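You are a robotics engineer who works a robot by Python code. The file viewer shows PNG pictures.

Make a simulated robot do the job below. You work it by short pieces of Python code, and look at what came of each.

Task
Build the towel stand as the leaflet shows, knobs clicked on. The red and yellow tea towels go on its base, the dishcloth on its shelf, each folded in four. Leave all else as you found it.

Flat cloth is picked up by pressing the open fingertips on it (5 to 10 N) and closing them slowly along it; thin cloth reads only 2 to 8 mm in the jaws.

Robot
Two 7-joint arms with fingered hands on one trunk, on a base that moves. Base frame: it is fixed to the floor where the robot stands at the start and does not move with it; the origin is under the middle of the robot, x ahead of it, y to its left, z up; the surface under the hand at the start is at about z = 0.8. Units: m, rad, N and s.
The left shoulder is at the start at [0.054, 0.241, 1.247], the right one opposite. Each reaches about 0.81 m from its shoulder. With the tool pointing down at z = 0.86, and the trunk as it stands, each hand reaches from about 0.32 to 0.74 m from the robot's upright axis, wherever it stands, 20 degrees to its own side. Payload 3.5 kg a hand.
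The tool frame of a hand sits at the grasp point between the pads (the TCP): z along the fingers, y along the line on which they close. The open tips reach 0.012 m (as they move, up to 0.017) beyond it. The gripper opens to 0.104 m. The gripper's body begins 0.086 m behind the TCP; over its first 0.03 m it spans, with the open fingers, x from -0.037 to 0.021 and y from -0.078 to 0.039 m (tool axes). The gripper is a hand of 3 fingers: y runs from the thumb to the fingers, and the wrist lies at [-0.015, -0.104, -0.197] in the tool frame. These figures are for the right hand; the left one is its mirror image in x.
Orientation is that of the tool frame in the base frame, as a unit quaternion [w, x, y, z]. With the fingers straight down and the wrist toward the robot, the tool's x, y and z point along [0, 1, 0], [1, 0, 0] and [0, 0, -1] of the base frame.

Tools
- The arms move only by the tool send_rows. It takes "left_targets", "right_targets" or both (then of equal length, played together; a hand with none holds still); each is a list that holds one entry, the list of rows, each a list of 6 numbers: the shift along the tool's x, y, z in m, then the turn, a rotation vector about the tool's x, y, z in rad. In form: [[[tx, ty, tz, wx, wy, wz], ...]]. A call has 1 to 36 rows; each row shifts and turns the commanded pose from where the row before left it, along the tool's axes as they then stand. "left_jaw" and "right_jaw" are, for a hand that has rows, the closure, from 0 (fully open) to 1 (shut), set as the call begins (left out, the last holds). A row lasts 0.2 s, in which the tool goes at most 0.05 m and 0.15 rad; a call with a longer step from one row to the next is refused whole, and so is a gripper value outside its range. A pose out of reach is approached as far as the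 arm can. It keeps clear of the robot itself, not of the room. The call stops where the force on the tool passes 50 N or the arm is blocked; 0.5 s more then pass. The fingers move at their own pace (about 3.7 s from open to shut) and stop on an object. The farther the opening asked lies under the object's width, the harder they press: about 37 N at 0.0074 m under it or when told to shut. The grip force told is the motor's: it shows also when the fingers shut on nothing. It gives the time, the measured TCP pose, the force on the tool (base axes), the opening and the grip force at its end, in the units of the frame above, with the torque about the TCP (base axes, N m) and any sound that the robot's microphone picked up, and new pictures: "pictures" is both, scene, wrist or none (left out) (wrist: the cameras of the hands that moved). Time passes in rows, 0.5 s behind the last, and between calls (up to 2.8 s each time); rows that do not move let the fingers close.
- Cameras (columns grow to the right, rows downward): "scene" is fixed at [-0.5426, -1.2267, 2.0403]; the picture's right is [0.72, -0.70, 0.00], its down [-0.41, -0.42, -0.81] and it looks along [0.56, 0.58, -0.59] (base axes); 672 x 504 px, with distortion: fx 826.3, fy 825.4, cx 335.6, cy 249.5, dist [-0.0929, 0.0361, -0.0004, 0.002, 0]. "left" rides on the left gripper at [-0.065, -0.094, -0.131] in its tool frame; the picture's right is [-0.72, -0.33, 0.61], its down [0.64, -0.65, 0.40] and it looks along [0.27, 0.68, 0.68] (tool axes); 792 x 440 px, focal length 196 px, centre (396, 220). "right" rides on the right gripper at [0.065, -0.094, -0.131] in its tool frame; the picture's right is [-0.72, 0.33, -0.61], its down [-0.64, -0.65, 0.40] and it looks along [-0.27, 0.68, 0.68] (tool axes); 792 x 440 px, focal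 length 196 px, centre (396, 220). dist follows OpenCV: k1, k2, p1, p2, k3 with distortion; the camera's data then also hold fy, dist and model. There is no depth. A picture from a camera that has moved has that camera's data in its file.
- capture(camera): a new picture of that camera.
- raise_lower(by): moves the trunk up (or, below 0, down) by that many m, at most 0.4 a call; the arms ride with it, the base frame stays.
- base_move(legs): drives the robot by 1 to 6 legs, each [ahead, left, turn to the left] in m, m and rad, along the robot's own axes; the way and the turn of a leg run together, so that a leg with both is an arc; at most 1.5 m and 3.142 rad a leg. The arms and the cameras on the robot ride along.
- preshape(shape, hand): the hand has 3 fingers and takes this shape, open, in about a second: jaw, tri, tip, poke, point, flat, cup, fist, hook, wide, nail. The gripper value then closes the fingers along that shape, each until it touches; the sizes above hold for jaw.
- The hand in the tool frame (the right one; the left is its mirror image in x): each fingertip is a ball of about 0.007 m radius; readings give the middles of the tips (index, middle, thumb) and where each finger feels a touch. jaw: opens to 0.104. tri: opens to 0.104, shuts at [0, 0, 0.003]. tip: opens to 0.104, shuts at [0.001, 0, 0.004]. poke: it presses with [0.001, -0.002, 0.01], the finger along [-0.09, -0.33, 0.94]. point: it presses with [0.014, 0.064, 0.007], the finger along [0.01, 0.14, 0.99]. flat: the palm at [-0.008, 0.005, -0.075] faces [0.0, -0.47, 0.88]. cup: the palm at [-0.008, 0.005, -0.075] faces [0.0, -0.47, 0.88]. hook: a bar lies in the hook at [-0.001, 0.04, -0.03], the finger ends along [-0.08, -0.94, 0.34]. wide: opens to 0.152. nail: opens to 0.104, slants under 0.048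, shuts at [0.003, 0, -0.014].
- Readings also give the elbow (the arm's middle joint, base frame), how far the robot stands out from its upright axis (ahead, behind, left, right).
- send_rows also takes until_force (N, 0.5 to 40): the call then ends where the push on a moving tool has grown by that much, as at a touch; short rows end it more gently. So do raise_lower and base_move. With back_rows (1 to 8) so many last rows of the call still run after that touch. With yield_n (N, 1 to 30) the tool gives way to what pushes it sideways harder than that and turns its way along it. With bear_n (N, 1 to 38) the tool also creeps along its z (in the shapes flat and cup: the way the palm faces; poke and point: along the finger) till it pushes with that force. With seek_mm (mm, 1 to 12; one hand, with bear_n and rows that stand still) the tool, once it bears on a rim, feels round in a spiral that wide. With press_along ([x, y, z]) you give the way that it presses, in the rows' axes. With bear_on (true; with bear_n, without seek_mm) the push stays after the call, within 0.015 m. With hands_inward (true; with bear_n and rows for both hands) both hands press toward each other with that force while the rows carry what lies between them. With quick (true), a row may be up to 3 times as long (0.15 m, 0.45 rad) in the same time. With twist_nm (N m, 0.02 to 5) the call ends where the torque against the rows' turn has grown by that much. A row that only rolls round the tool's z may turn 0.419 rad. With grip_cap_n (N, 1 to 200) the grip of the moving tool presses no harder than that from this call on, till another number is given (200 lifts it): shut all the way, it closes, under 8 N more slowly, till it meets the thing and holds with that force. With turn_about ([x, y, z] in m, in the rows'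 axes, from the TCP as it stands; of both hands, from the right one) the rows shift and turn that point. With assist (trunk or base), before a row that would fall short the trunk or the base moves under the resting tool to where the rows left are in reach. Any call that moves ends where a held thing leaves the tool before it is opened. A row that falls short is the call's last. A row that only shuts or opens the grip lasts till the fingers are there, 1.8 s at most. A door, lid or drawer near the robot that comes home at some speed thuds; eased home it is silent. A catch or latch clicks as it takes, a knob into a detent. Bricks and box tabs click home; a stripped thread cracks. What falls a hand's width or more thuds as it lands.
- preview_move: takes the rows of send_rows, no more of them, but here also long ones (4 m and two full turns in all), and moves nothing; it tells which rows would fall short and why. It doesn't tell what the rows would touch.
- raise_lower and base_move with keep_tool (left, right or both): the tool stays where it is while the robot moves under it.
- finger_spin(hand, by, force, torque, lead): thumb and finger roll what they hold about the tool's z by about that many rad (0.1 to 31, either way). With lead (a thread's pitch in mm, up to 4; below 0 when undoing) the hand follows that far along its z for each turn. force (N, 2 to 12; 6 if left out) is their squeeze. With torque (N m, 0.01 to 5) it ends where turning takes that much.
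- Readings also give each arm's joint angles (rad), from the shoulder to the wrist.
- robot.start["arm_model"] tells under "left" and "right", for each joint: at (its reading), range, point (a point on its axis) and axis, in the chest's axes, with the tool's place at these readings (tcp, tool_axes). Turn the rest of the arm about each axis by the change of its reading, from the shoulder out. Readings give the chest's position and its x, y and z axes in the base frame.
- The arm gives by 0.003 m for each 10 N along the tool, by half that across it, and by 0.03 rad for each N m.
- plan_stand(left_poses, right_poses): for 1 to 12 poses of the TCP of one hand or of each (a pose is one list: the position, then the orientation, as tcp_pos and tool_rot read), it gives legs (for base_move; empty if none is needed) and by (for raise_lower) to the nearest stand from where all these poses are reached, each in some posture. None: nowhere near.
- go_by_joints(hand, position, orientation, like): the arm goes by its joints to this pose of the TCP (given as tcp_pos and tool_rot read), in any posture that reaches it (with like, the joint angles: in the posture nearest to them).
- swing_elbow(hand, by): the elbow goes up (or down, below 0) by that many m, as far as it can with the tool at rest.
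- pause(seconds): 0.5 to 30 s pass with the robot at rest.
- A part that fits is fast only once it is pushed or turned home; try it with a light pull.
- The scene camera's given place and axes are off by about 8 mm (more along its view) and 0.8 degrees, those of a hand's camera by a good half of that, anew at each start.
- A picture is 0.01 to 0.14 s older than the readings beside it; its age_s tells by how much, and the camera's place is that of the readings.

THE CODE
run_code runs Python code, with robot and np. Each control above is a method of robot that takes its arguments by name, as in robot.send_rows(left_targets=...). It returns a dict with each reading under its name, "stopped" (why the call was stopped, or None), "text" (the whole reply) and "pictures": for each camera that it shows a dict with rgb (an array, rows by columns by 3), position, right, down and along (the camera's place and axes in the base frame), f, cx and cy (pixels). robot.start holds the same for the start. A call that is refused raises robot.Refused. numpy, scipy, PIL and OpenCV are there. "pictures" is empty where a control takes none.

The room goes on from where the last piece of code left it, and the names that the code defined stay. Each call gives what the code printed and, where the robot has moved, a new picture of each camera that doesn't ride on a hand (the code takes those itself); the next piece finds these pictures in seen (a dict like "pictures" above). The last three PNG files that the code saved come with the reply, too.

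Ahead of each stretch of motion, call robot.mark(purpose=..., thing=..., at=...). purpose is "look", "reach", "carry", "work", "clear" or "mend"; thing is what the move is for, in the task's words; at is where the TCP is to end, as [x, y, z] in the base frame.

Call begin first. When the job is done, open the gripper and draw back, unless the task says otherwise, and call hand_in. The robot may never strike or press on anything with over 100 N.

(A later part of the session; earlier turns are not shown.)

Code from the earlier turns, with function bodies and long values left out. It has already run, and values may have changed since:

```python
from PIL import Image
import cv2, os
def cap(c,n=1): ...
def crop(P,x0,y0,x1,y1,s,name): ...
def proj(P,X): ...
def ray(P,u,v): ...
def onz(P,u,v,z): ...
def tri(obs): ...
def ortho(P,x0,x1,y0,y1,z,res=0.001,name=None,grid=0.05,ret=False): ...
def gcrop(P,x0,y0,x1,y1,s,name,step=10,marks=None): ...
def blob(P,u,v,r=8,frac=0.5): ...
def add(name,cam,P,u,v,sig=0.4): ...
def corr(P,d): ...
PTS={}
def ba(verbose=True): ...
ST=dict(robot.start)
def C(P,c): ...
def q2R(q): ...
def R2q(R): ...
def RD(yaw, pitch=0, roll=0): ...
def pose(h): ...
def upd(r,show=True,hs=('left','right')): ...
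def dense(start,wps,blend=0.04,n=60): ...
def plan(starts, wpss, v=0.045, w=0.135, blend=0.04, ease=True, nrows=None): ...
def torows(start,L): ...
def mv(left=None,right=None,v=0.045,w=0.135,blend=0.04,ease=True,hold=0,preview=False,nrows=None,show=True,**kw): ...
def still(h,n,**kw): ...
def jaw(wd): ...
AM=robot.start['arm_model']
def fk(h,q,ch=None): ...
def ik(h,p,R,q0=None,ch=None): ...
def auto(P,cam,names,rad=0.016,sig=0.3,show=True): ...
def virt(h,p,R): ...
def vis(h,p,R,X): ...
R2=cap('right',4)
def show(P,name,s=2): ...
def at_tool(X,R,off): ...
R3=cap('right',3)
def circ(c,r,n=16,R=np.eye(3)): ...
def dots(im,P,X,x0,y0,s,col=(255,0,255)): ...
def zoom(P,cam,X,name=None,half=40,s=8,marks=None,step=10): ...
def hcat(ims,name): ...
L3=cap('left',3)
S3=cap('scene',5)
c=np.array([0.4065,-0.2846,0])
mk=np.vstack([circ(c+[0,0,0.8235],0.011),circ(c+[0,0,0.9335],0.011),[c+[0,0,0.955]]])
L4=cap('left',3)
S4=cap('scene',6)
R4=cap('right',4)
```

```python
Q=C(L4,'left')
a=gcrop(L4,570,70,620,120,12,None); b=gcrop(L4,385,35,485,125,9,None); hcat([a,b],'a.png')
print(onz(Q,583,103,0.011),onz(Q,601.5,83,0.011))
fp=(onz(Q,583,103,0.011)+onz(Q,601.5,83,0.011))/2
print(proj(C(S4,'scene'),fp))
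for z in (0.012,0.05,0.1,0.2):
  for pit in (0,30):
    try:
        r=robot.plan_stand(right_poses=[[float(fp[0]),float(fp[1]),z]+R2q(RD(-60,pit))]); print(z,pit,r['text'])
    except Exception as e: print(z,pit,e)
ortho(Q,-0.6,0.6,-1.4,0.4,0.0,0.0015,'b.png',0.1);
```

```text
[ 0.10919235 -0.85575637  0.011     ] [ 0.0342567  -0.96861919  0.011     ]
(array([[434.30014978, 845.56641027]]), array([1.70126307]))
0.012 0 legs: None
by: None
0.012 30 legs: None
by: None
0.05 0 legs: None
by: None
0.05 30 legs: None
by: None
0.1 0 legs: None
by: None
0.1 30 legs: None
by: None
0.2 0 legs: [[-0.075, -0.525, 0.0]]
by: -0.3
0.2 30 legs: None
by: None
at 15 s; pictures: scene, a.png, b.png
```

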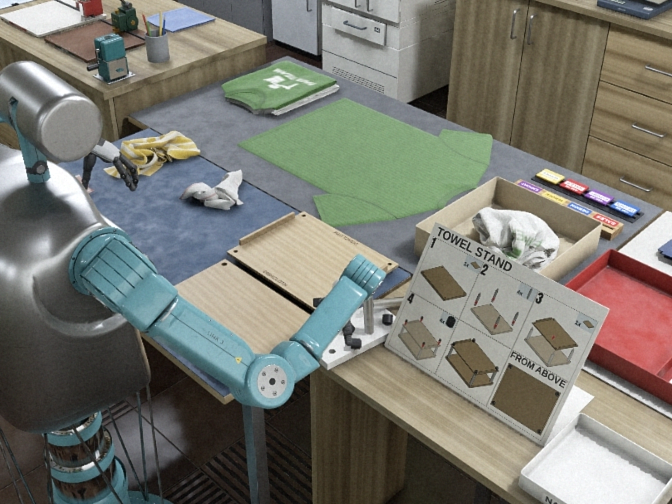

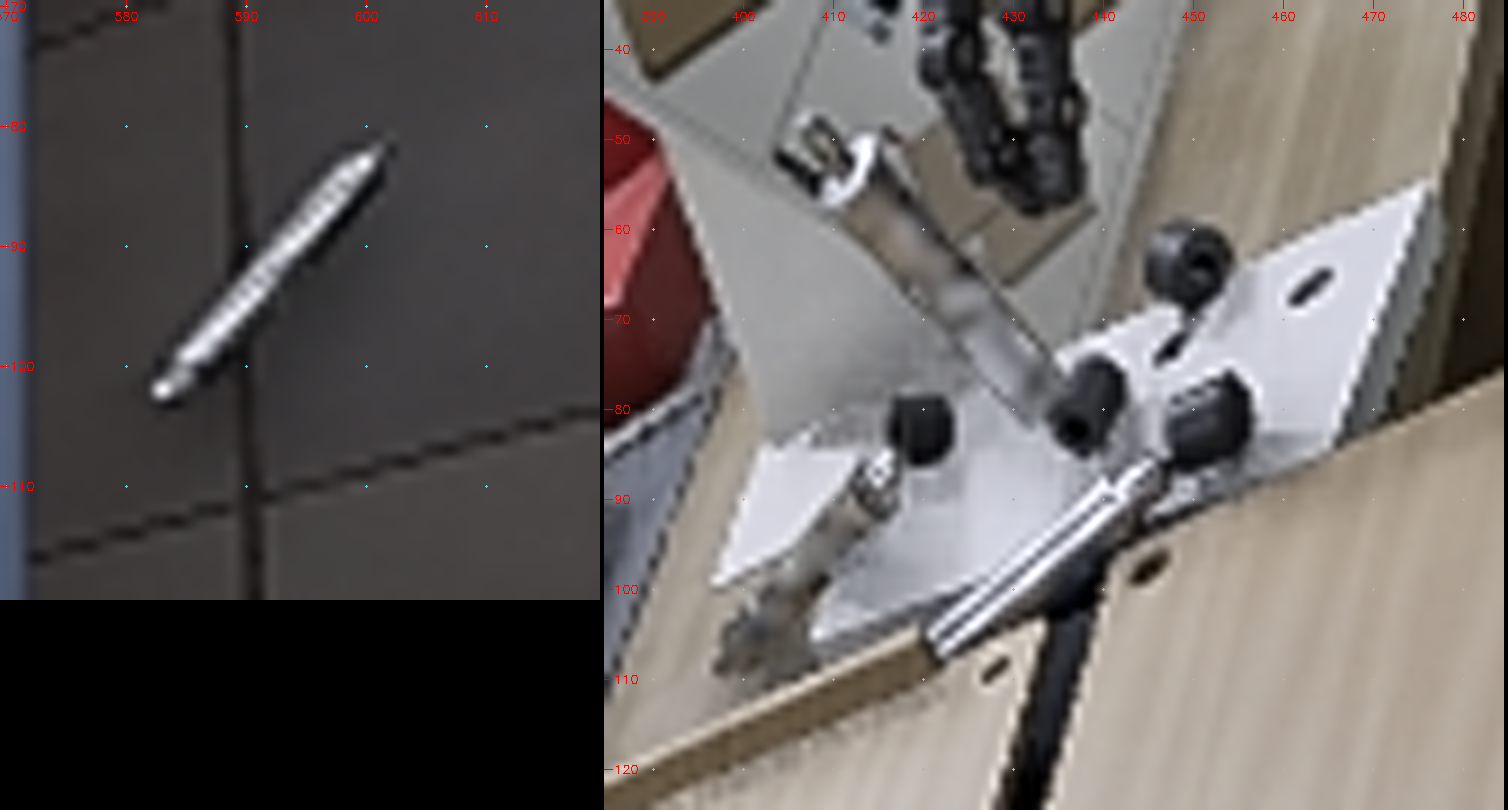

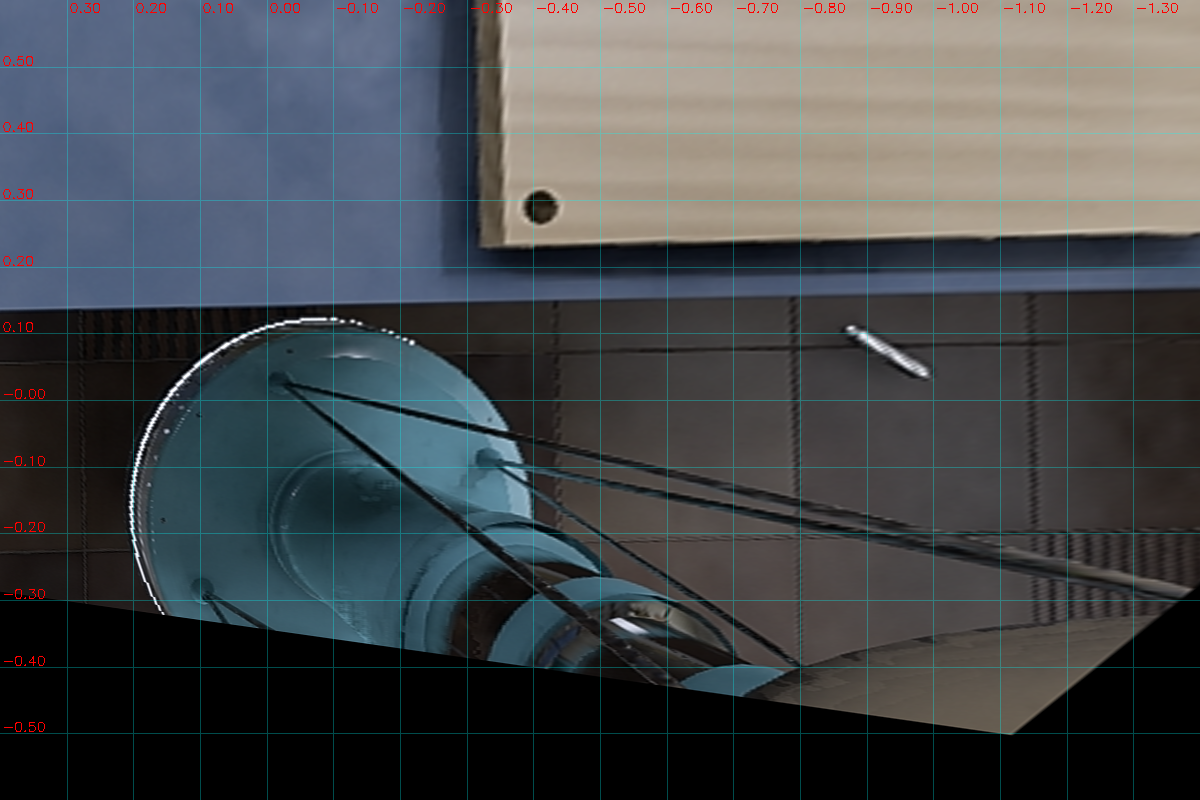

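```python
from scipy.optimize import minimize
h='right'; rg=np.array(AM[h]['range']); ch0=(np.zeros(3),np.eye(3))
rng=np.random.default_rng(0)
for nm,tp in [('tcp',(0,0,0)),('shut tip',(0,0,0.011)),('open finger',(0,0.062,0.010)),('flat tip',(0.0,0.113,-0.02))]:
    best=None
    for i in range(8):
        def f(q): p,R,_=fk(h,q,ch0); return -np.linalg.norm(p+R@np.array(tp)-np.array([0.02,-0.2405,0]))
        s=minimize(f,rng.uniform(rg[:,0],rg[:,1]),bounds=rg)
        if best is None or s.fun<best.fun: best=s
    p,R,pts=fk(h,best.x,ch0); d=(p+R@np.array(tp)-pts[1]); d/=np.linalg.norm(d)
    print(nm,round(-best.fun,4),np.round(best.x,2),'dir in tool',np.round(R.T@d,2))
for pit in (-50,-35,-25,-15,0):
    out=[]
    for z in (0.16,0.13,0.10,0.07,0.04,0.012):
        r=robot.plan_stand(right_poses=[[float(fp[0]),float(fp[1]),z]+R2q(RD(-60,pit))])
        out.append((z,r.get('legs'),r.get('by')))
        if r.get('by') is None: break
    print(pit,out)
```

```text
tcp 0.8065 [ 1.85  0.12  1.85  0.2   1.05 -0.2  -3.  ] dir in tool [0.07 0.47 0.88]
shut tip 0.8162 [ 2.94  2.41  0.33  0.2   0.4  -0.28  3.  ] dir in tool [0.07 0.45 0.89]
open finger 0.849 [ 0.62  1.05  2.44  0.2   0.46 -0.14  1.85] dir in tool [0.06 0.63 0.78]
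flat tip 0.8637 [-0.57  1.59  1.1   0.2  -0.47 -0.33  0.03] dir in tool [0.05 0.77 0.63]
-50 [(0.16, None, None)]
-35 [(0.16, None, None)]
-25 [(0.16, None, None)]
-15 [(0.16, None, None)]
0 [(0.16, None, None)]
at 15 s; pictures: scene
```

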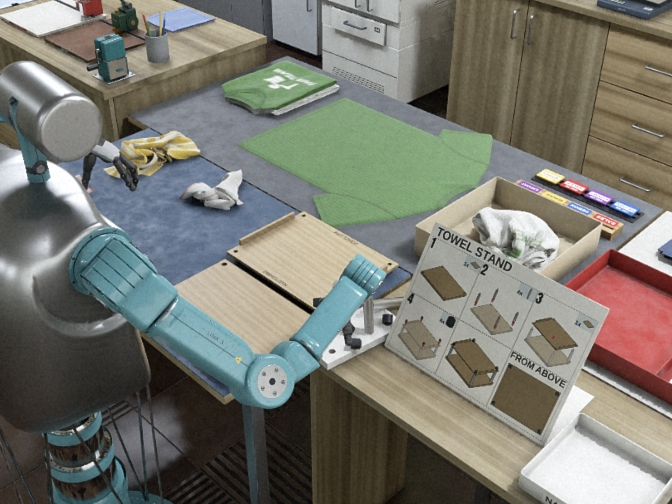

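```python
def pv(h,p,R,via=()):
    st=pose(h); rows=torows(st,list(via)+[(np.array(p,float),R)])
    try: return robot.preview_move(**{h+'_targets':[rows]})['text']
    except Exception as e: return str(e)
for z in (0.3,0.2,0.15,0.12,0.1,0.05):
    for x in (0.05,0.25):
        print(z,x,pv('right',(x,-0.30,z),RD(0,-25),via=[(np.array([0.0,-0.5,0.9]),RD(0))]).split('\n')[:-1])
for z in (0.19,0.18,0.17):
  for yaw,pit in ((-60,0),(0,-25),(0,-15),(60,-25),(90,-25)):
    r=robot.plan_stand(right_poses=[[0.07,-0.91,z]+R2q(RD(yaw,pit))]); print(z,yaw,pit,r.get('legs'),r.get('by'))
```

```text
0.3 0.05 ['right hand would fall short: row 2 (row 2: the arm is stretched; short by 0.171 m and 0.122 rad; the last pose is in reach with the trunk moved by -0.2 m; with assist the robot looks for a place from which the rows are in reach)']
0.3 0.25 ['right hand would fall short: row 2 (row 2: the arm is stretched; short by 0.218 m and 0.14 rad; the last pose is in reach with the trunk moved by -0.25 m; with assist the robot looks for a place from which the rows are in reach)']
0.2 0.05 ['right hand would fall short: row 2 (row 2: the arm is stretched; short by 0.279 m and 0.157 rad; the last pose is in reach with the trunk moved by -0.3 m; with assist the robot looks for a place from which the rows are in reach)']
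0.2 0.25 ['right hand would fall short: row 2 (row 2: the arm is stretched; short by 0.319 m and 0.175 rad; the last pose is in reach with the trunk moved by -0.3 m; with assist the robot looks for a place from which the rows are in reach)']
0.15 0.05 ['right hand would fall short: row 2 (row 2: the arm is stretched; short by 0.334 m and 0.175 rad; the last pose is in reach with the trunk moved by -0.3 m; with assist the robot looks for a place from which the rows are in reach)']
0.15 0.25 ['right hand would fall short: row 2 (row 2: the arm is stretched; short by 0.369 m and 0.192 rad; no clear posture reaches the last pose from here; with assist the robot looks for a place from which the rows are in reach)']
0.12 0.05 ['right hand would fall short: row 2 (row 2: the arm is stretched; short by 0.365 m and 0.192 rad; no clear posture reaches the last pose from here; with assist the robot looks for a place from which the rows are in reach)']
0.12 0.25 ['right hand would fall short: row 2 (row 2: the arm is stretched; short by 0.401 m and 0.209 rad; no clear posture reaches the last pose from here; with assist the robot looks for a place from which the rows are in reach)']
0.1 0.05 ['right hand would fall short: row 2 (row 2: the arm is stretched; short by 0.386 m and 0.192 rad; no clear posture reaches the last pose from here; with assist the robot looks for a place from which the rows are in reach)']
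0.1 0.25 ['right hand would fall short: row 2 (row 2: the arm is stretched; short by 0.419 m and 0.209 rad; no clear posture reaches the last pose from here; with assist the robot looks for a place from which the rows are in reach)']
0.05 0.05 ['right hand would fall short: row 2 (row 2: the arm is stretched; short by 0.44 m and 0.209 rad; no clear posture reaches the last pose from here; with assist the robot looks for a place from which the rows are in reach)']
0.05 0.25 ['right hand would fall short: row 2 (row 2: the arm is stretched; short by 0.471 m and 0.227 rad; no clear posture reaches the last pose from here; with assist the robot looks for a place from which the rows are in reach)']
0.19 -60 0 [[0.075, -0.525, 0.0], [0.0, 0.0, -0.524]] -0.3
0.19 0 -25 [[0.0, -0.6, 0.0]] -0.3
0.19 0 -15 [[0.0, -0.6, 0.0]] -0.3
0.19 60 -25 [[0.0, -0.6, 0.0]] -0.3
0.19 90 -25 [[0.0, -0.6, 0.0]] -0.3
0.18 -60 0 None None
0.18 0 -25 [[0.0, -0.6, 0.0]] -0.3
0.18 0 -15 [[0.0, -0.6, 0.0]] -0.3
0.18 60 -25 [[0.0, -0.6, 0.0]] -0.3
0.18 90 -25 [[0.0, -0.6, 0.0]] -0.3
0.17 -60 0 None None
0.17 0 -25 [[0.0, -0.675, 0.0]] -0.3
0.17 0 -15 [[-0.075, -0.75, 0.0], [0.0, 0.0, 0.262]] -0.3
0.17 60 -25 [[0.0, -0.675, 0.0]] -0.3
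0.17 90 -25 [[0.075, -0.6, 0.0], [0.0, 0.0, -0.262]] -0.3
at 15 s; pictures: scene
```

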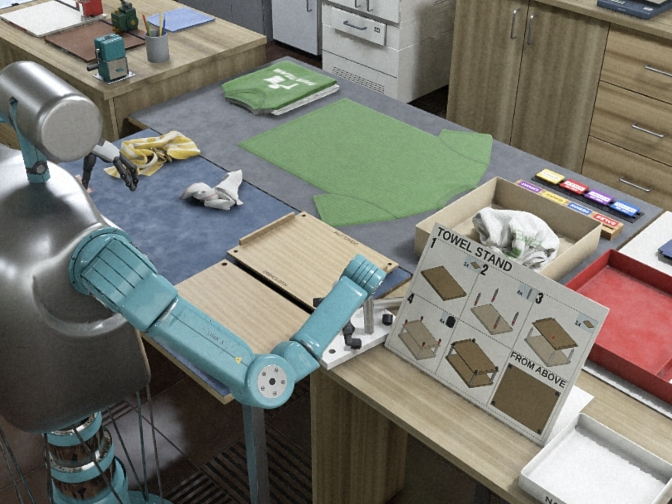

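```python
robot.mark(purpose="mend",thing="toppled posts and knobs",at=[0.44,-0.28,1.0])
mv(right=[((0.4055,-0.284,0.97),RD(50)),((0.44,-0.28,1.0),RD(10))],v=0.035)
R5=cap('right',5); L5=cap('left',3); S5=cap('scene',6)
gcrop(R5,200,150,440,340,6,'a.png');
hcat([gcrop(L5,385,35,485,125,7,None),gcrop(S5,300,275,420,375,7,None)],'b.png')
```

```text
t 17.5 stopped: None
  right [ 0.4406 -0.2794  1.    ] yaw 10.0 z [ 0.  0. -1.] F [0.4, 0.4, 1.0] w 0.1034 g 0.0
  | right joints allow a turn about the tool's z of: [1.047, -1.92]
at 17 s; pictures: scene, a.png, b.png
```

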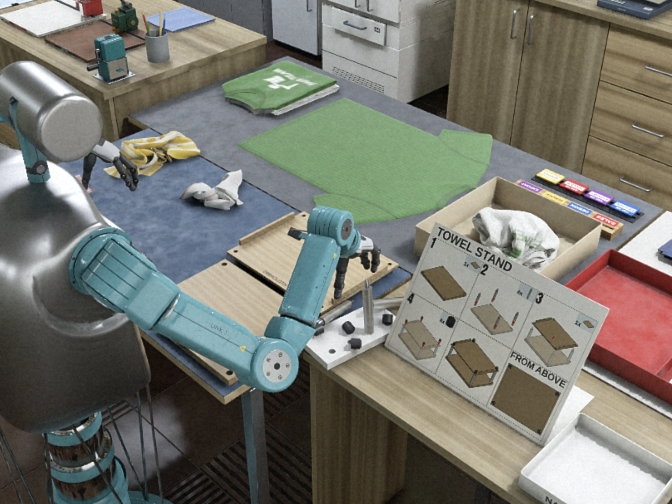

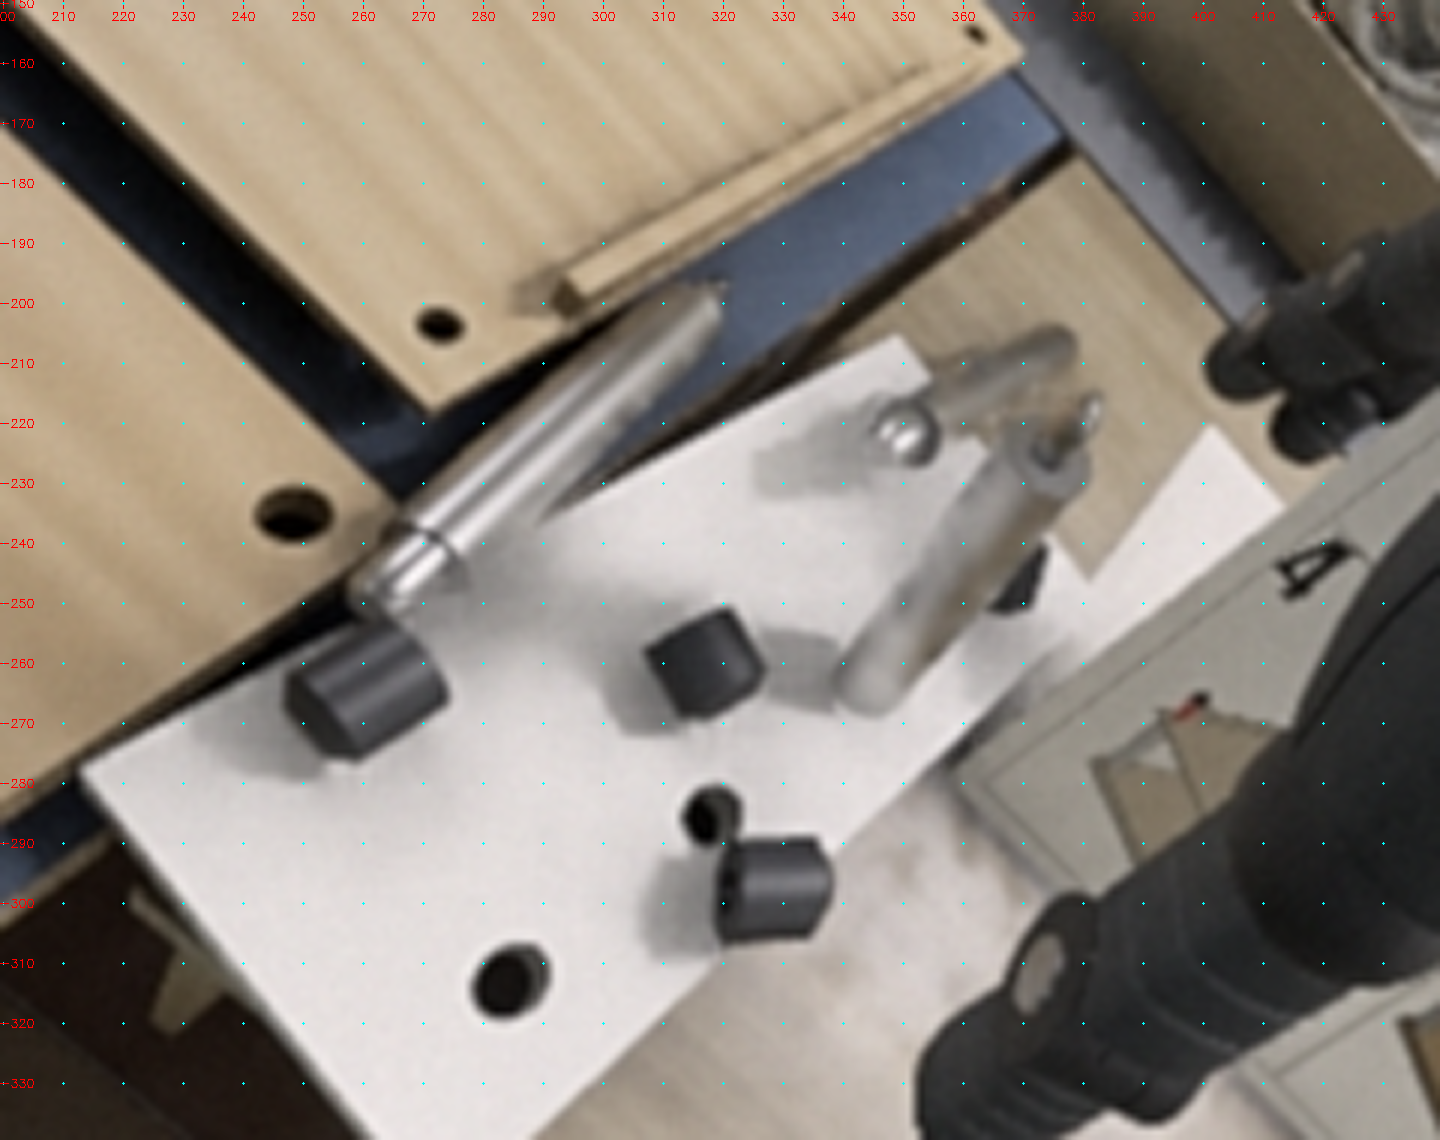

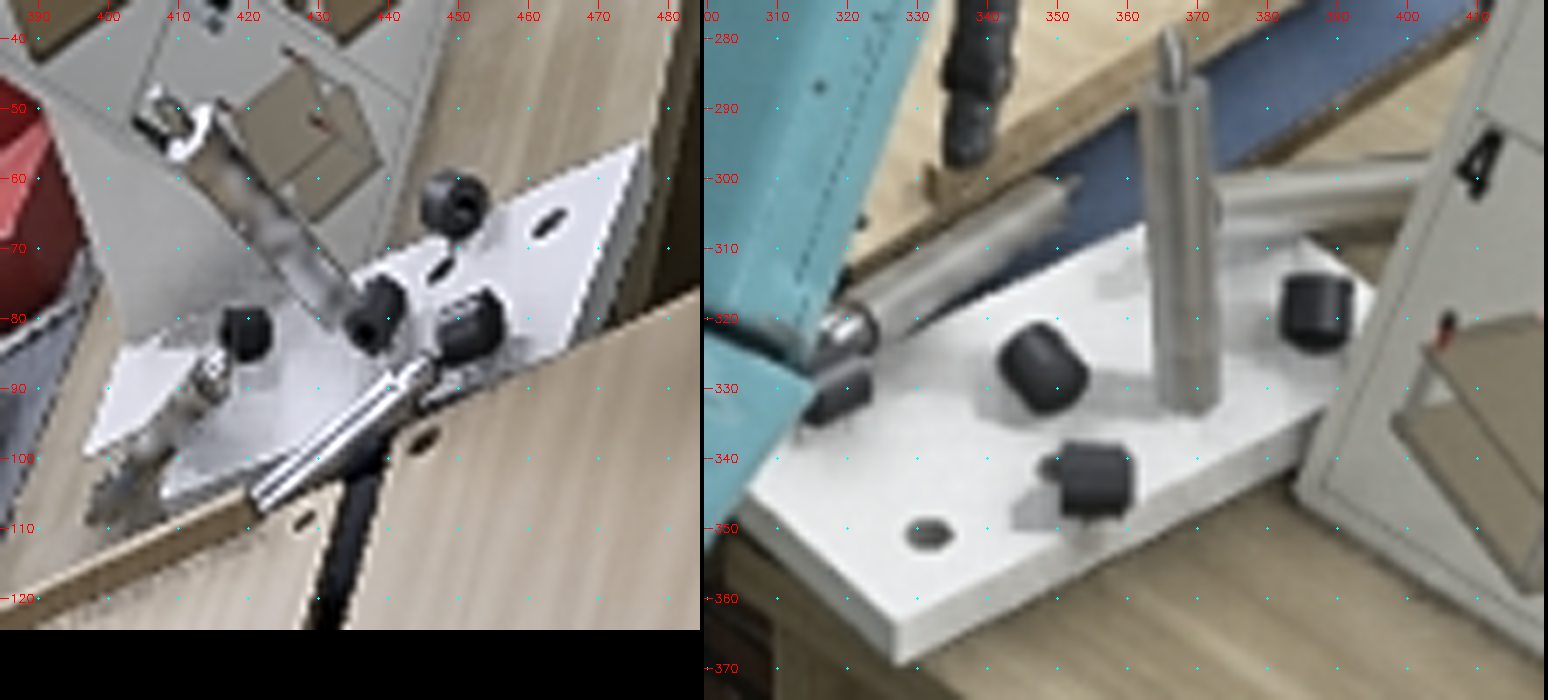

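```python
r5,l5,s5,r4=C(R5,'right'),C(L5,'left'),C(S5,'scene'),C(R4,'right')
T={}
for n,o in dict(Apeg=[(r5,262,249.5),(l5,445.5,86)],Ash=[(r5,271,243),(s5,320,322),(l5,441.5,89.5)],Afar=[(r5,315,201),(s5,348,304)],Atip=[(r5,320.5,197),(s5,353,300)],
  Bpeg=[(r5,349,222.5),(l5,416,86)],Bfar=[(r5,376,207),(l5,400,106)],
  Ct=[(r5,381.3,217.5),(s5,366,279),(l5,406.5,48)],Cs=[(r5,375,227),(s5,366.5,286.7),(l5,411.7,53.4)],Cf=[(r5,344.5,263.5),(s5,368.5,331)],
  K1=[(r5,260.5,264.5),(l5,452,81.5),(r4,353.5,210)],K2=[(r5,316.7,260),(l5,438.5,79.5),(s5,348,327),(r4,391,244.5)],K3=[(r5,328,298),(l5,449.4,64),(s5,355.5,343),(r4,379,282)],K4=[(s5,387,319),(l5,419.6,82.2)],
  h1=[(r5,284.3,313),(s5,331.7,351),(l5,463,66.2),(r4,337.8,261)]).items():
    T[n],res=tri(o); print(n,np.round(T[n],4),[list(x) for x in res])
def top(P,cam,x0,x1,y0,y1,z,res,name=None,grid=0.02,marks=None):
    o=ortho(C(P,cam),x0,x1,y0,y1,z,res,None,grid)
    if marks is not None:
        for X in marks: cv2.drawMarker(o,(int((y1-X[1])/res),int((x1-X[0])/res)),(255,0,255),cv2.MARKER_CROSS,10,1)
    if name: Image.fromarray(o).save(name)
    return o
hcat([top(R5,'right',0.33,0.73,-0.36,-0.10,0.83,0.0004,marks=T.values()),top(L5,'left',0.33,0.73,-0.36,-0.10,0.83,0.0004,marks=T.values())],'a.png')
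auto(R5,'right',['sNR','sFR','bFR'],rad=0.012,show=True)
```

```text
Apeg [ 0.4223 -0.1842  0.84  ] [[np.float64(0.8), np.float64(-1.0)], [np.float64(0.5), np.float64(-0.2)]]
Ash [ 0.4357 -0.1829  0.8348] [[np.float64(-0.1), np.float64(-0.4)], [np.float64(0.9), np.float64(-1.1)], [np.float64(1.1), np.float64(0.1)]]
Afar [ 0.545  -0.1613  0.8106] [[np.float64(-0.5), np.float64(0.2)], [np.float64(0.3), np.float64(-0.3)]]
Atip [ 0.56   -0.1612  0.8129] [[np.float64(0.4), np.float64(-0.2)], [np.float64(-0.2), np.float64(0.2)]]
Bpeg [ 0.5342 -0.2308  0.8577] [[np.float64(-0.2), np.float64(0.3)], [np.float64(-0.2), np.float64(0.0)]]
Bfar [ 0.6458 -0.2443  0.8146] [[np.float64(-0.7), np.float64(0.9)], [np.float64(-0.6), np.float64(-0.1)]]
Ct [ 0.5071 -0.2514  0.9542] [[np.float64(0.5), np.float64(-1.1)], [np.float64(0.2), np.float64(-0.3)], [np.float64(0.8), np.float64(0.0)]]
Cs [ 0.5049 -0.2558  0.935 ] [[np.float64(-0.2), np.float64(-1.1)], [np.float64(0.2), np.float64(0.4)], [np.float64(0.2), np.float64(-0.3)]]
Cf [ 0.494  -0.2761  0.8282] [[np.float64(-0.1), np.float64(0.1)], [np.float64(0.1), np.float64(-0.1)]]
K1 [ 0.4089 -0.1988  0.8353] [[np.float64(0.4), np.float64(0.4)], [np.float64(-0.0), np.float64(0.1)], [np.float64(0.0), np.float64(-0.4)]]
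K2 [ 0.463  -0.2415  0.8362] [[np.float64(0.5), np.float64(-0.0)], [np.float64(0.1), np.float64(0.0)], [np.float64(-0.2), np.float64(0.2)], [np.float64(0.2), np.float64(-0.4)]]
K3 [ 0.4362 -0.2912  0.8372] [[np.float64(0.4), np.float64(-0.2)], [np.float64(0.1), np.float64(0.0)], [np.float64(-0.3), np.float64(0.1)], [np.float64(0.2), np.float64(-0.0)]]
K4 [ 0.5472 -0.2826  0.8365] [[np.float64(0.1), np.float64(-0.3)], [np.float64(0.2), np.float64(0.0)]]
h1 [ 0.3911 -0.2639  0.8252] [[np.float64(0.7), np.float64(0.2)], [np.float64(-0.1), np.float64(-0.2)], [np.float64(0.2), np.float64(0.1)], [np.float64(0.3), np.float64(-0.4)]]
sNR [-0.14 -0.27]; sFR [-0.14 -0.32]; bFR [-0.27 -0.15];
at 17 s; pictures: a.png
```

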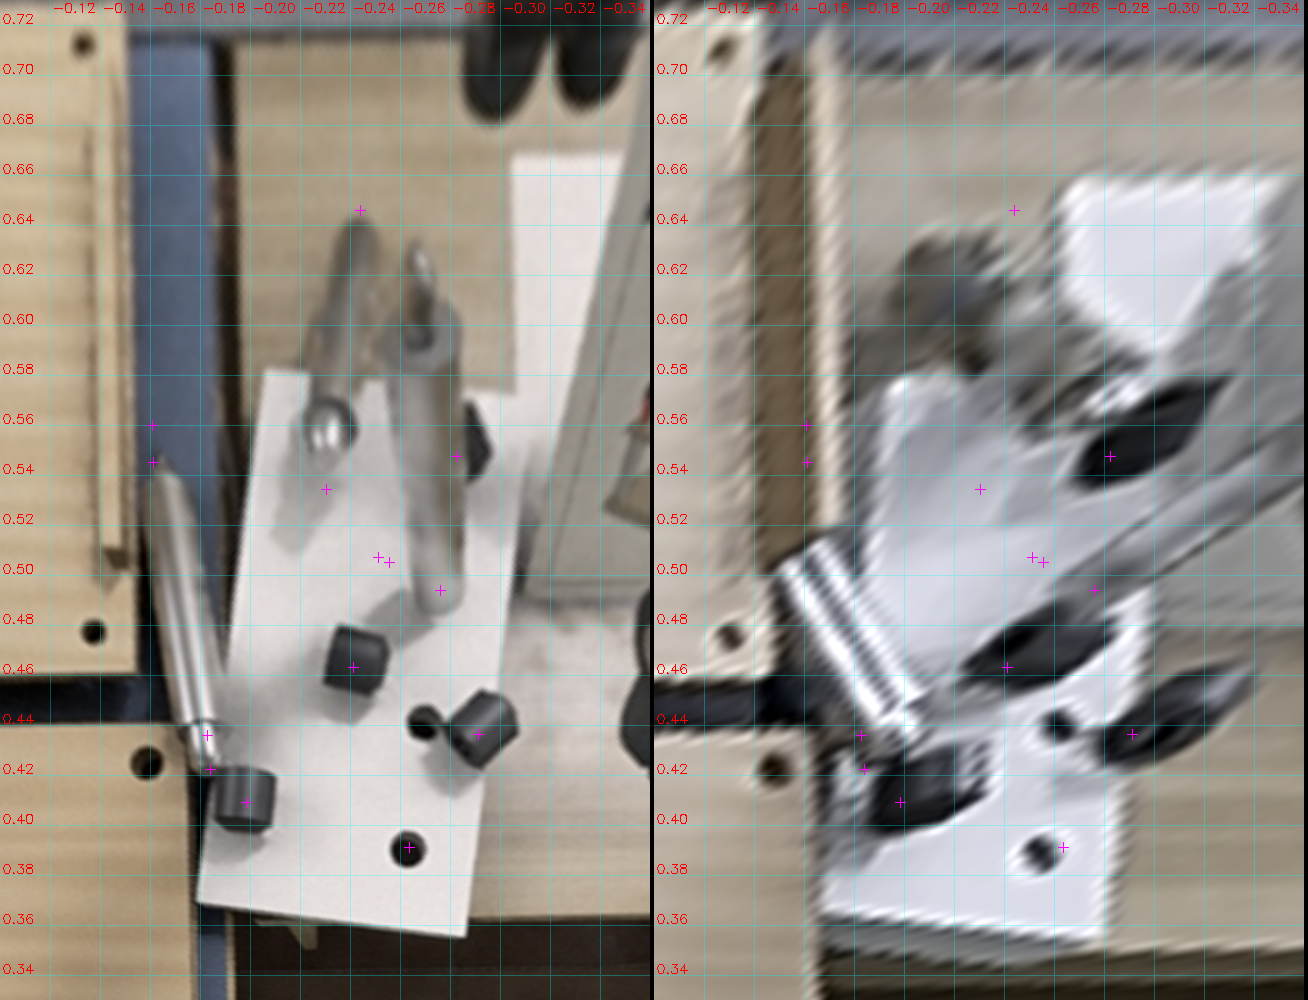

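```python
def zz(P,cam,X,half,size=330,marks=None):
    Q=C(P,cam); u,v=proj(Q,X)[0][0]; s=size/(2*half)
    M=np.array([[s,0,size/2-s*u],[0,s,size/2-s*v]]); im=cv2.warpAffine(P['rgb'],M,(size,size),flags=cv2.INTER_CUBIC)
    return im,(lambda Y:(proj(Q,Y)[0]-[u,v])*s+size/2)
def gam(im,g=0.55): return (255*(im/255.)**g).astype(np.uint8)
rows=[]
for k in ('K1','K2','K3','K4'):
    row=[]
    for P,cam,hf in ((R5,'right',20),(R4,'right',20),(L5,'left',10),(S5,'scene',11)):
        im,f=zz(P,cam,T[k],hf); im=gam(im).copy()
        o=f(np.array([T[k],T[k]+[0.022,0,0],T[k]+[0,0.022,0]])).astype(int)
        cv2.circle(im,tuple(o[1]),3,(255,0,0),-1); cv2.circle(im,tuple(o[2]),3,(0,200,0),-1); cv2.circle(im,tuple(o[0]),2,(255,255,0),-1)
        row.append(im)
    rows.append(np.hstack(row))
Image.fromarray(np.vstack(rows)).save('a.png')
```

```text
at 17 s; pictures: a.png
```

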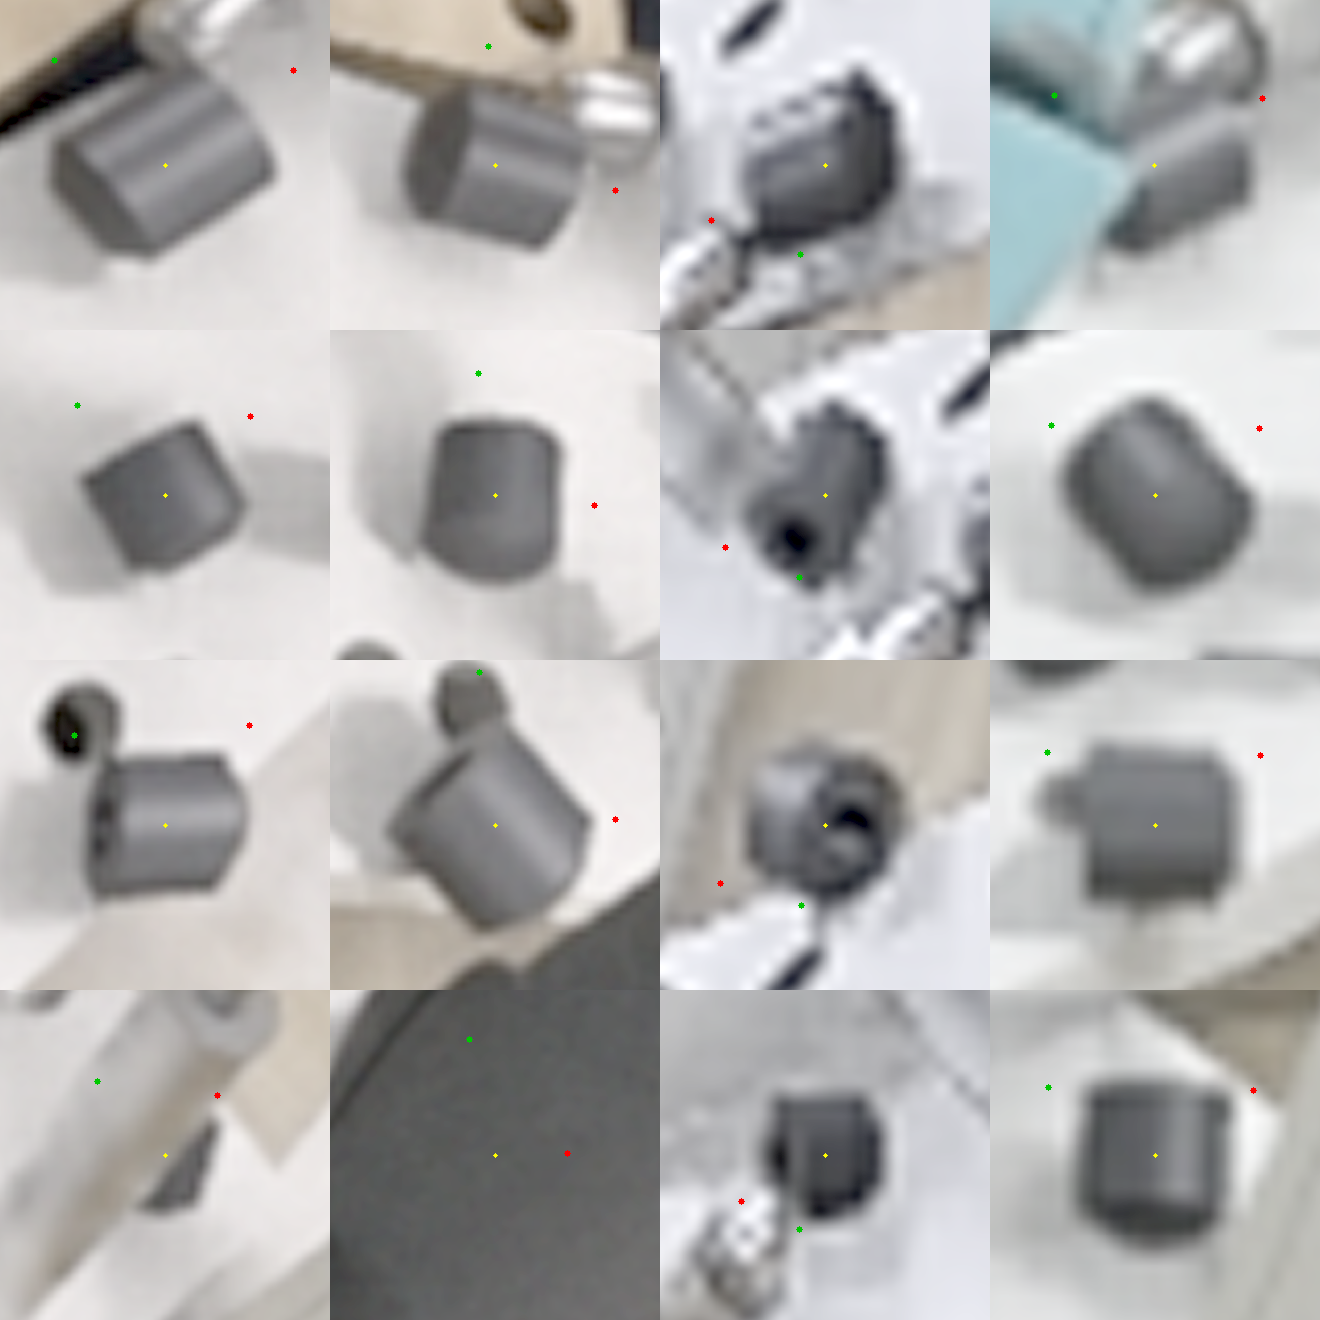

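```python
def frame(a):
    a=np.array(a,float); a/=np.linalg.norm(a); t=np.cross(a,[0.3,0.5,0.81]); t/=np.linalg.norm(t); return np.stack([t,np.cross(a,t),a],1)
def knobpts(c,d,r=0.012,L=0.023,dh=0.004):
    F=frame(d); d=F[:,2]; b=np.array(c)-d*L/2
    return np.vstack([circ(b,r,24,F),circ(b+d*L,r,24,F),circ(b+d*(L+dh*.55),r*.67,16,F),[b+d*(L+dh)]])
def silcost(P,cam,X,c0,half):
    Q=C(P,cam); u,v=proj(Q,c0)[0][0]; s=6; n=2*half*s
    key=(id(P),tuple(np.round(c0,4)),half)
    if key not in silcost.c:
        M=np.array([[s,0,n/2-s*u],[0,s,n/2-s*v]]); g=cv2.warpAffine(P['rgb'].mean(2).astype(np.float32),M,(n,n),flags=cv2.INTER_CUBIC)
        lo=np.percentile(g,8); hi=np.percentile(g,75); silcost.c[key]=(np.clip((g-(lo*.5+hi*.5))/(hi-lo)*4,-1,1),u,v)
    g,u,v=silcost.c[key]; uv=((proj(Q,X)[0]-[u,v])*s+n/2)
    m=np.zeros((n,n),np.uint8); cv2.fillConvexPoly(m,(cv2.convexHull(uv.astype(np.float32))*16).astype(np.int32),255,cv2.LINE_AA,4)
    return (g*m/255.).sum()/(n*n)
silcost.c={}
def fitknob(c0,az,views,free=False,dims=(0.012,0.023,0.004)):
    def mk(x):
        d=[0,0,1] if az is None else [np.cos(np.radians(az+x[3]*4)),np.sin(np.radians(az+x[3]*4)),0]
        dm=np.array(dims)+(x[4:7]*0.001 if free else 0); return c0+x[:3]*0.001,d,dm
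    def f(x):
        c,d,dm=mk(x); X=knobpts(c,d,*dm); return sum(silcost(P,cam,X,c0,h) for P,cam,h in views)
    n=7 if free else 4
    s=minimize(f,np.zeros(n),method='Nelder-Mead',options=dict(initial_simplex=np.vstack([np.zeros(n),np.eye(n)*1.2]),xatol=.03,fatol=1e-5,maxfev=900))
    return mk(s.x)
KN={}
V=[(R5,'right',20),(R4,'right',22),(L5,'left',10),(S5,'scene',11)]
print(fitknob(T['K2'],-100,V,True))
for k,az,vs in (('K1',180,V[:3]),('K2',-100,V),('K3',-42,V),('K4',-130,V[2:])):
    c_,d_,_=fitknob(T[k],az,vs); KN[k]=(c_,np.array(d_)); print(k,np.round(c_,4),round(np.degrees(np.arctan2(d_[1],d_[0])),1))
robot.mark(purpose="mend",thing="toppled knob",at=[float(x) for x in KN['K1'][0]])
r=upd(robot.preshape(shape='tip',hand='right'),hs=('right',)); print(ST['right_fingertips'])
show(cap('right',2),'a.png',1.5)
```

```text
(array([ 0.46321502, -0.24142451,  0.83452373]), [np.float64(-0.31733822744338036), np.float64(-0.9483124218331707), 0], array([0.01206327, 0.01804243, 0.00507218]))
K1 [ 0.4104 -0.1948  0.8312] 171.1
K2 [ 0.4634 -0.2417  0.8339] -103.9
K3 [ 0.4346 -0.2895  0.8362] -47.4
K4 [ 0.5486 -0.2816  0.8364] -145.9
t 18.4 stopped: None
  right [ 0.4404 -0.2792  0.9998] yaw 10.1 z [ 0. -0. -1.] F [0.2, 0.4, 0.9] w 0.0975 g 0.1
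[[0.0015, 0.0578, 0.0019], [-0.0099, -0.0027, -0.0433], [-0.0001, -0.0601, 0.0014]]
at 19 s; pictures: scene, a.png
```

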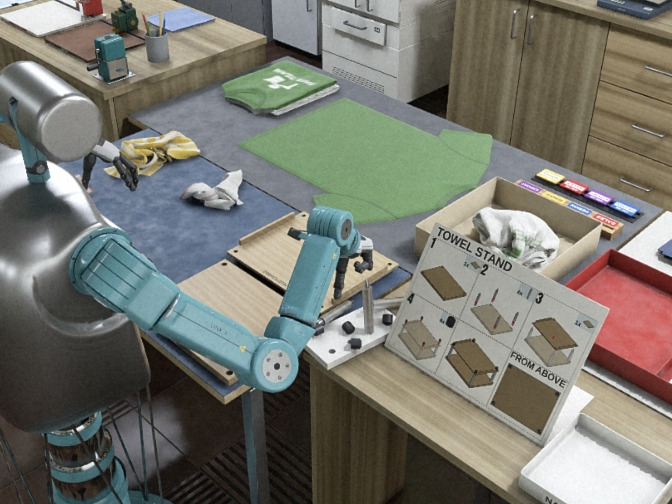

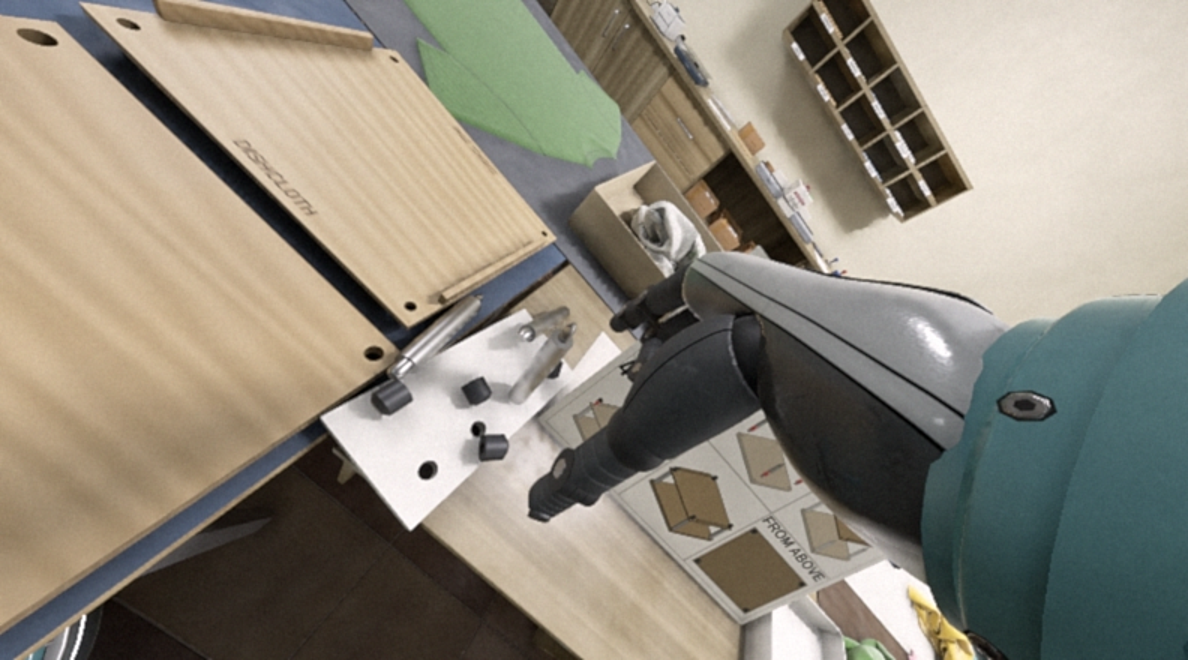

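```python
KD=(0.012,0.019,0.0045)
def fitknob2(c0,az,views,z):
    c0=np.array(c0,float)
    def mk(x):
        d=[0,0,1] if az is None else [np.cos(np.radians(az+x[2]*4)),np.sin(np.radians(az+x[2]*4)),0]
        return np.array([c0[0]+x[0]*.001,c0[1]+x[1]*.001,z]),np.array(d,float)
    def f(x):
        c,d=mk(x); X=knobpts(c,d,*KD); return sum(silcost(P,cam,X,c0,h) for P,cam,h in views)
    s=minimize(f,np.zeros(3),method='Nelder-Mead',options=dict(initial_simplex=np.vstack([np.zeros(3),np.eye(3)*1.0]),xatol=.03,fatol=1e-5,maxfev=500))
    return mk(s.x)
def azd(d): return round(float(np.degrees(np.arctan2(d[1],d[0]))),1)
for k,az,vs in (('K1',175,V[:2]),('K2',-105,V),('K3',-45,V),('K4',-135,V[2:])):
    KN[k]=fitknob2(T[k],az,vs,0.8357); print(k,np.round(KN[k][0],4),azd(KN[k][1]))
UP=np.array([0,0,1.])
def slantR(d,ysign,gamma):
    d=np.array(d,float); d/=np.linalg.norm(d); y=ysign*np.cross(d,UP); y/=np.linalg.norm(y); n=np.cross(y,d)*ysign
    g=np.radians(gamma); z=-(np.cos(g)*n+np.sin(g)*d); return np.stack([np.cross(y,z),y,z],1)
c1,d1=KN['K1']; Rk=slantR(d1,1,45); print(np.round(Rk,2))
TIPOFF=np.array([0.0007,0,0.003])
g=at_tool(c1+d1*0.001,Rk,TIPOFF)
mv(right=[(g-Rk[:,2]*0.04,Rk)],preview=True)
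```

```text
K1 [ 0.4089 -0.1975  0.8357] 176.3
K2 [ 0.4626 -0.2418  0.8357] -108.3
K3 [ 0.4356 -0.2904  0.8357] -42.8
K4 [ 0.5478 -0.2817  0.8357] -142.0
[[-0.71  0.06  0.71]
 [ 0.05  1.   -0.05]
 [-0.71 -0.   -0.71]]
13 rows: every row is in reach
right fingertips at the last pose, as now bent (base frame): [[0.383, -0.138, 0.864], [0.351, -0.198, 0.906], [0.375, -0.256, 0.865]]
at 22 s; pictures: scene
```

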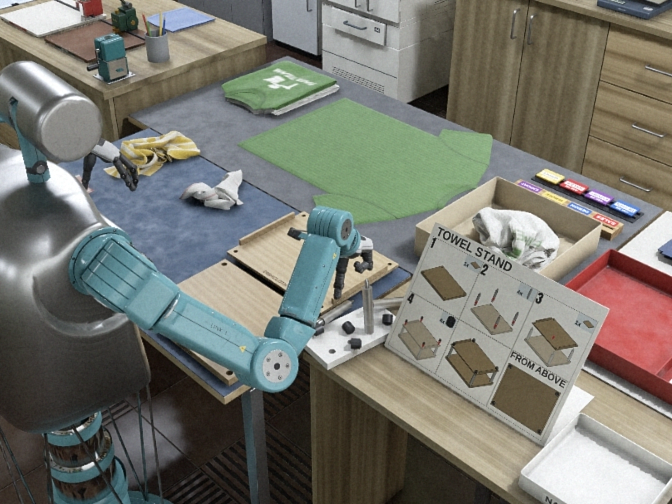

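```python
mv(right=[(g-Rk[:,2]*0.04,Rk)],right_jaw=jaw(0.042),grip_cap_n=6)
print(ST['right_fingertips'],ST['right_elbow'])
R6=cap('right',4)
im,f=zz(R6,'right',c1,45,720); im=gam(im,0.7).copy()
for u,v in f(knobpts(c1,d1,*KD)): cv2.circle(im,(int(u),int(v)),2,(255,0,255),-1)
Image.fromarray(im).save('a.png')
print(fitknob2(c1,azd(d1),[(R6,'right',24),(R5,'right',20),(R4,'right',22)],0.8357))
```

```text
t 26.6 stopped: None
  right [ 0.3778 -0.1967  0.8664] yaw 85.8 z [ 0.7  -0.05 -0.71] F [-1.6, -0.6, 1.4] w 0.0425 g 0.1
  | right joints allow a turn about the tool's z of: [1.222, -3.84]
[[0.0002, 0.0278, 0.004], [-0.009, -0.0039, -0.047], [-0.0008, -0.0288, 0.0033]] [0.012, -0.449, 1.038]
(array([ 0.40873305, -0.19769988,  0.8357    ]), array([-0.99828383,  0.05856095,  0.        ]))
at 27 s; pictures: scene, a.png
```

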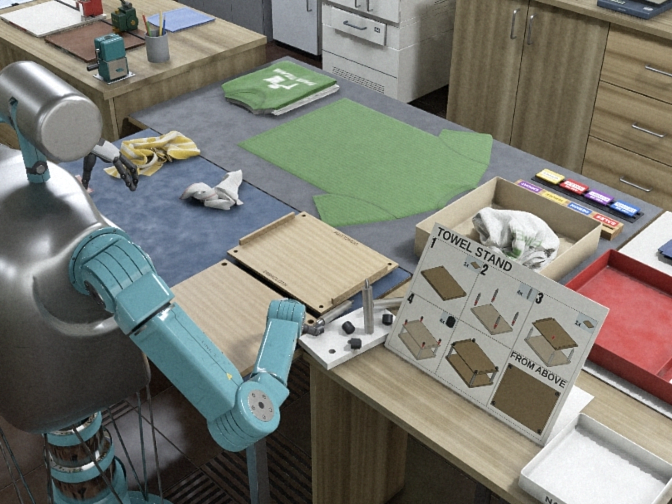

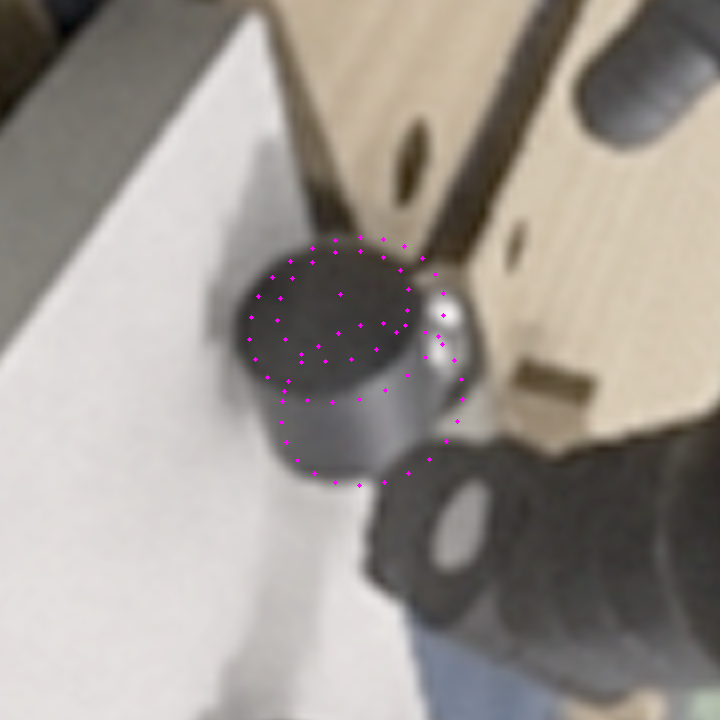

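```python
Q=C(R6,'right'); print(proj(Q,[PTS[n] for n in ('bFR','sNR','bFL','sNL','sFR','bcFR')])[0])
show(R6,'a.png'); gcrop(R6,340,195,440,290,11,'b.png',marks=proj(Q,[PTS[n] for n in ('bFR','sNR','bcFR','scNR')]+[pose('right')[0]+pose('right')[1]@np.array(t) for t in ST['right_fingertips']])[0]);
```

```text
[[376.91670519 246.1944757 ]
 [389.60833539 256.13486755]
 [431.44603628 133.60052434]
 [433.40563698 151.66390049]
 [402.15884355 310.60513339]
 [374.19165801 263.87830456]]
at 27 s; pictures: a.png, b.png
```

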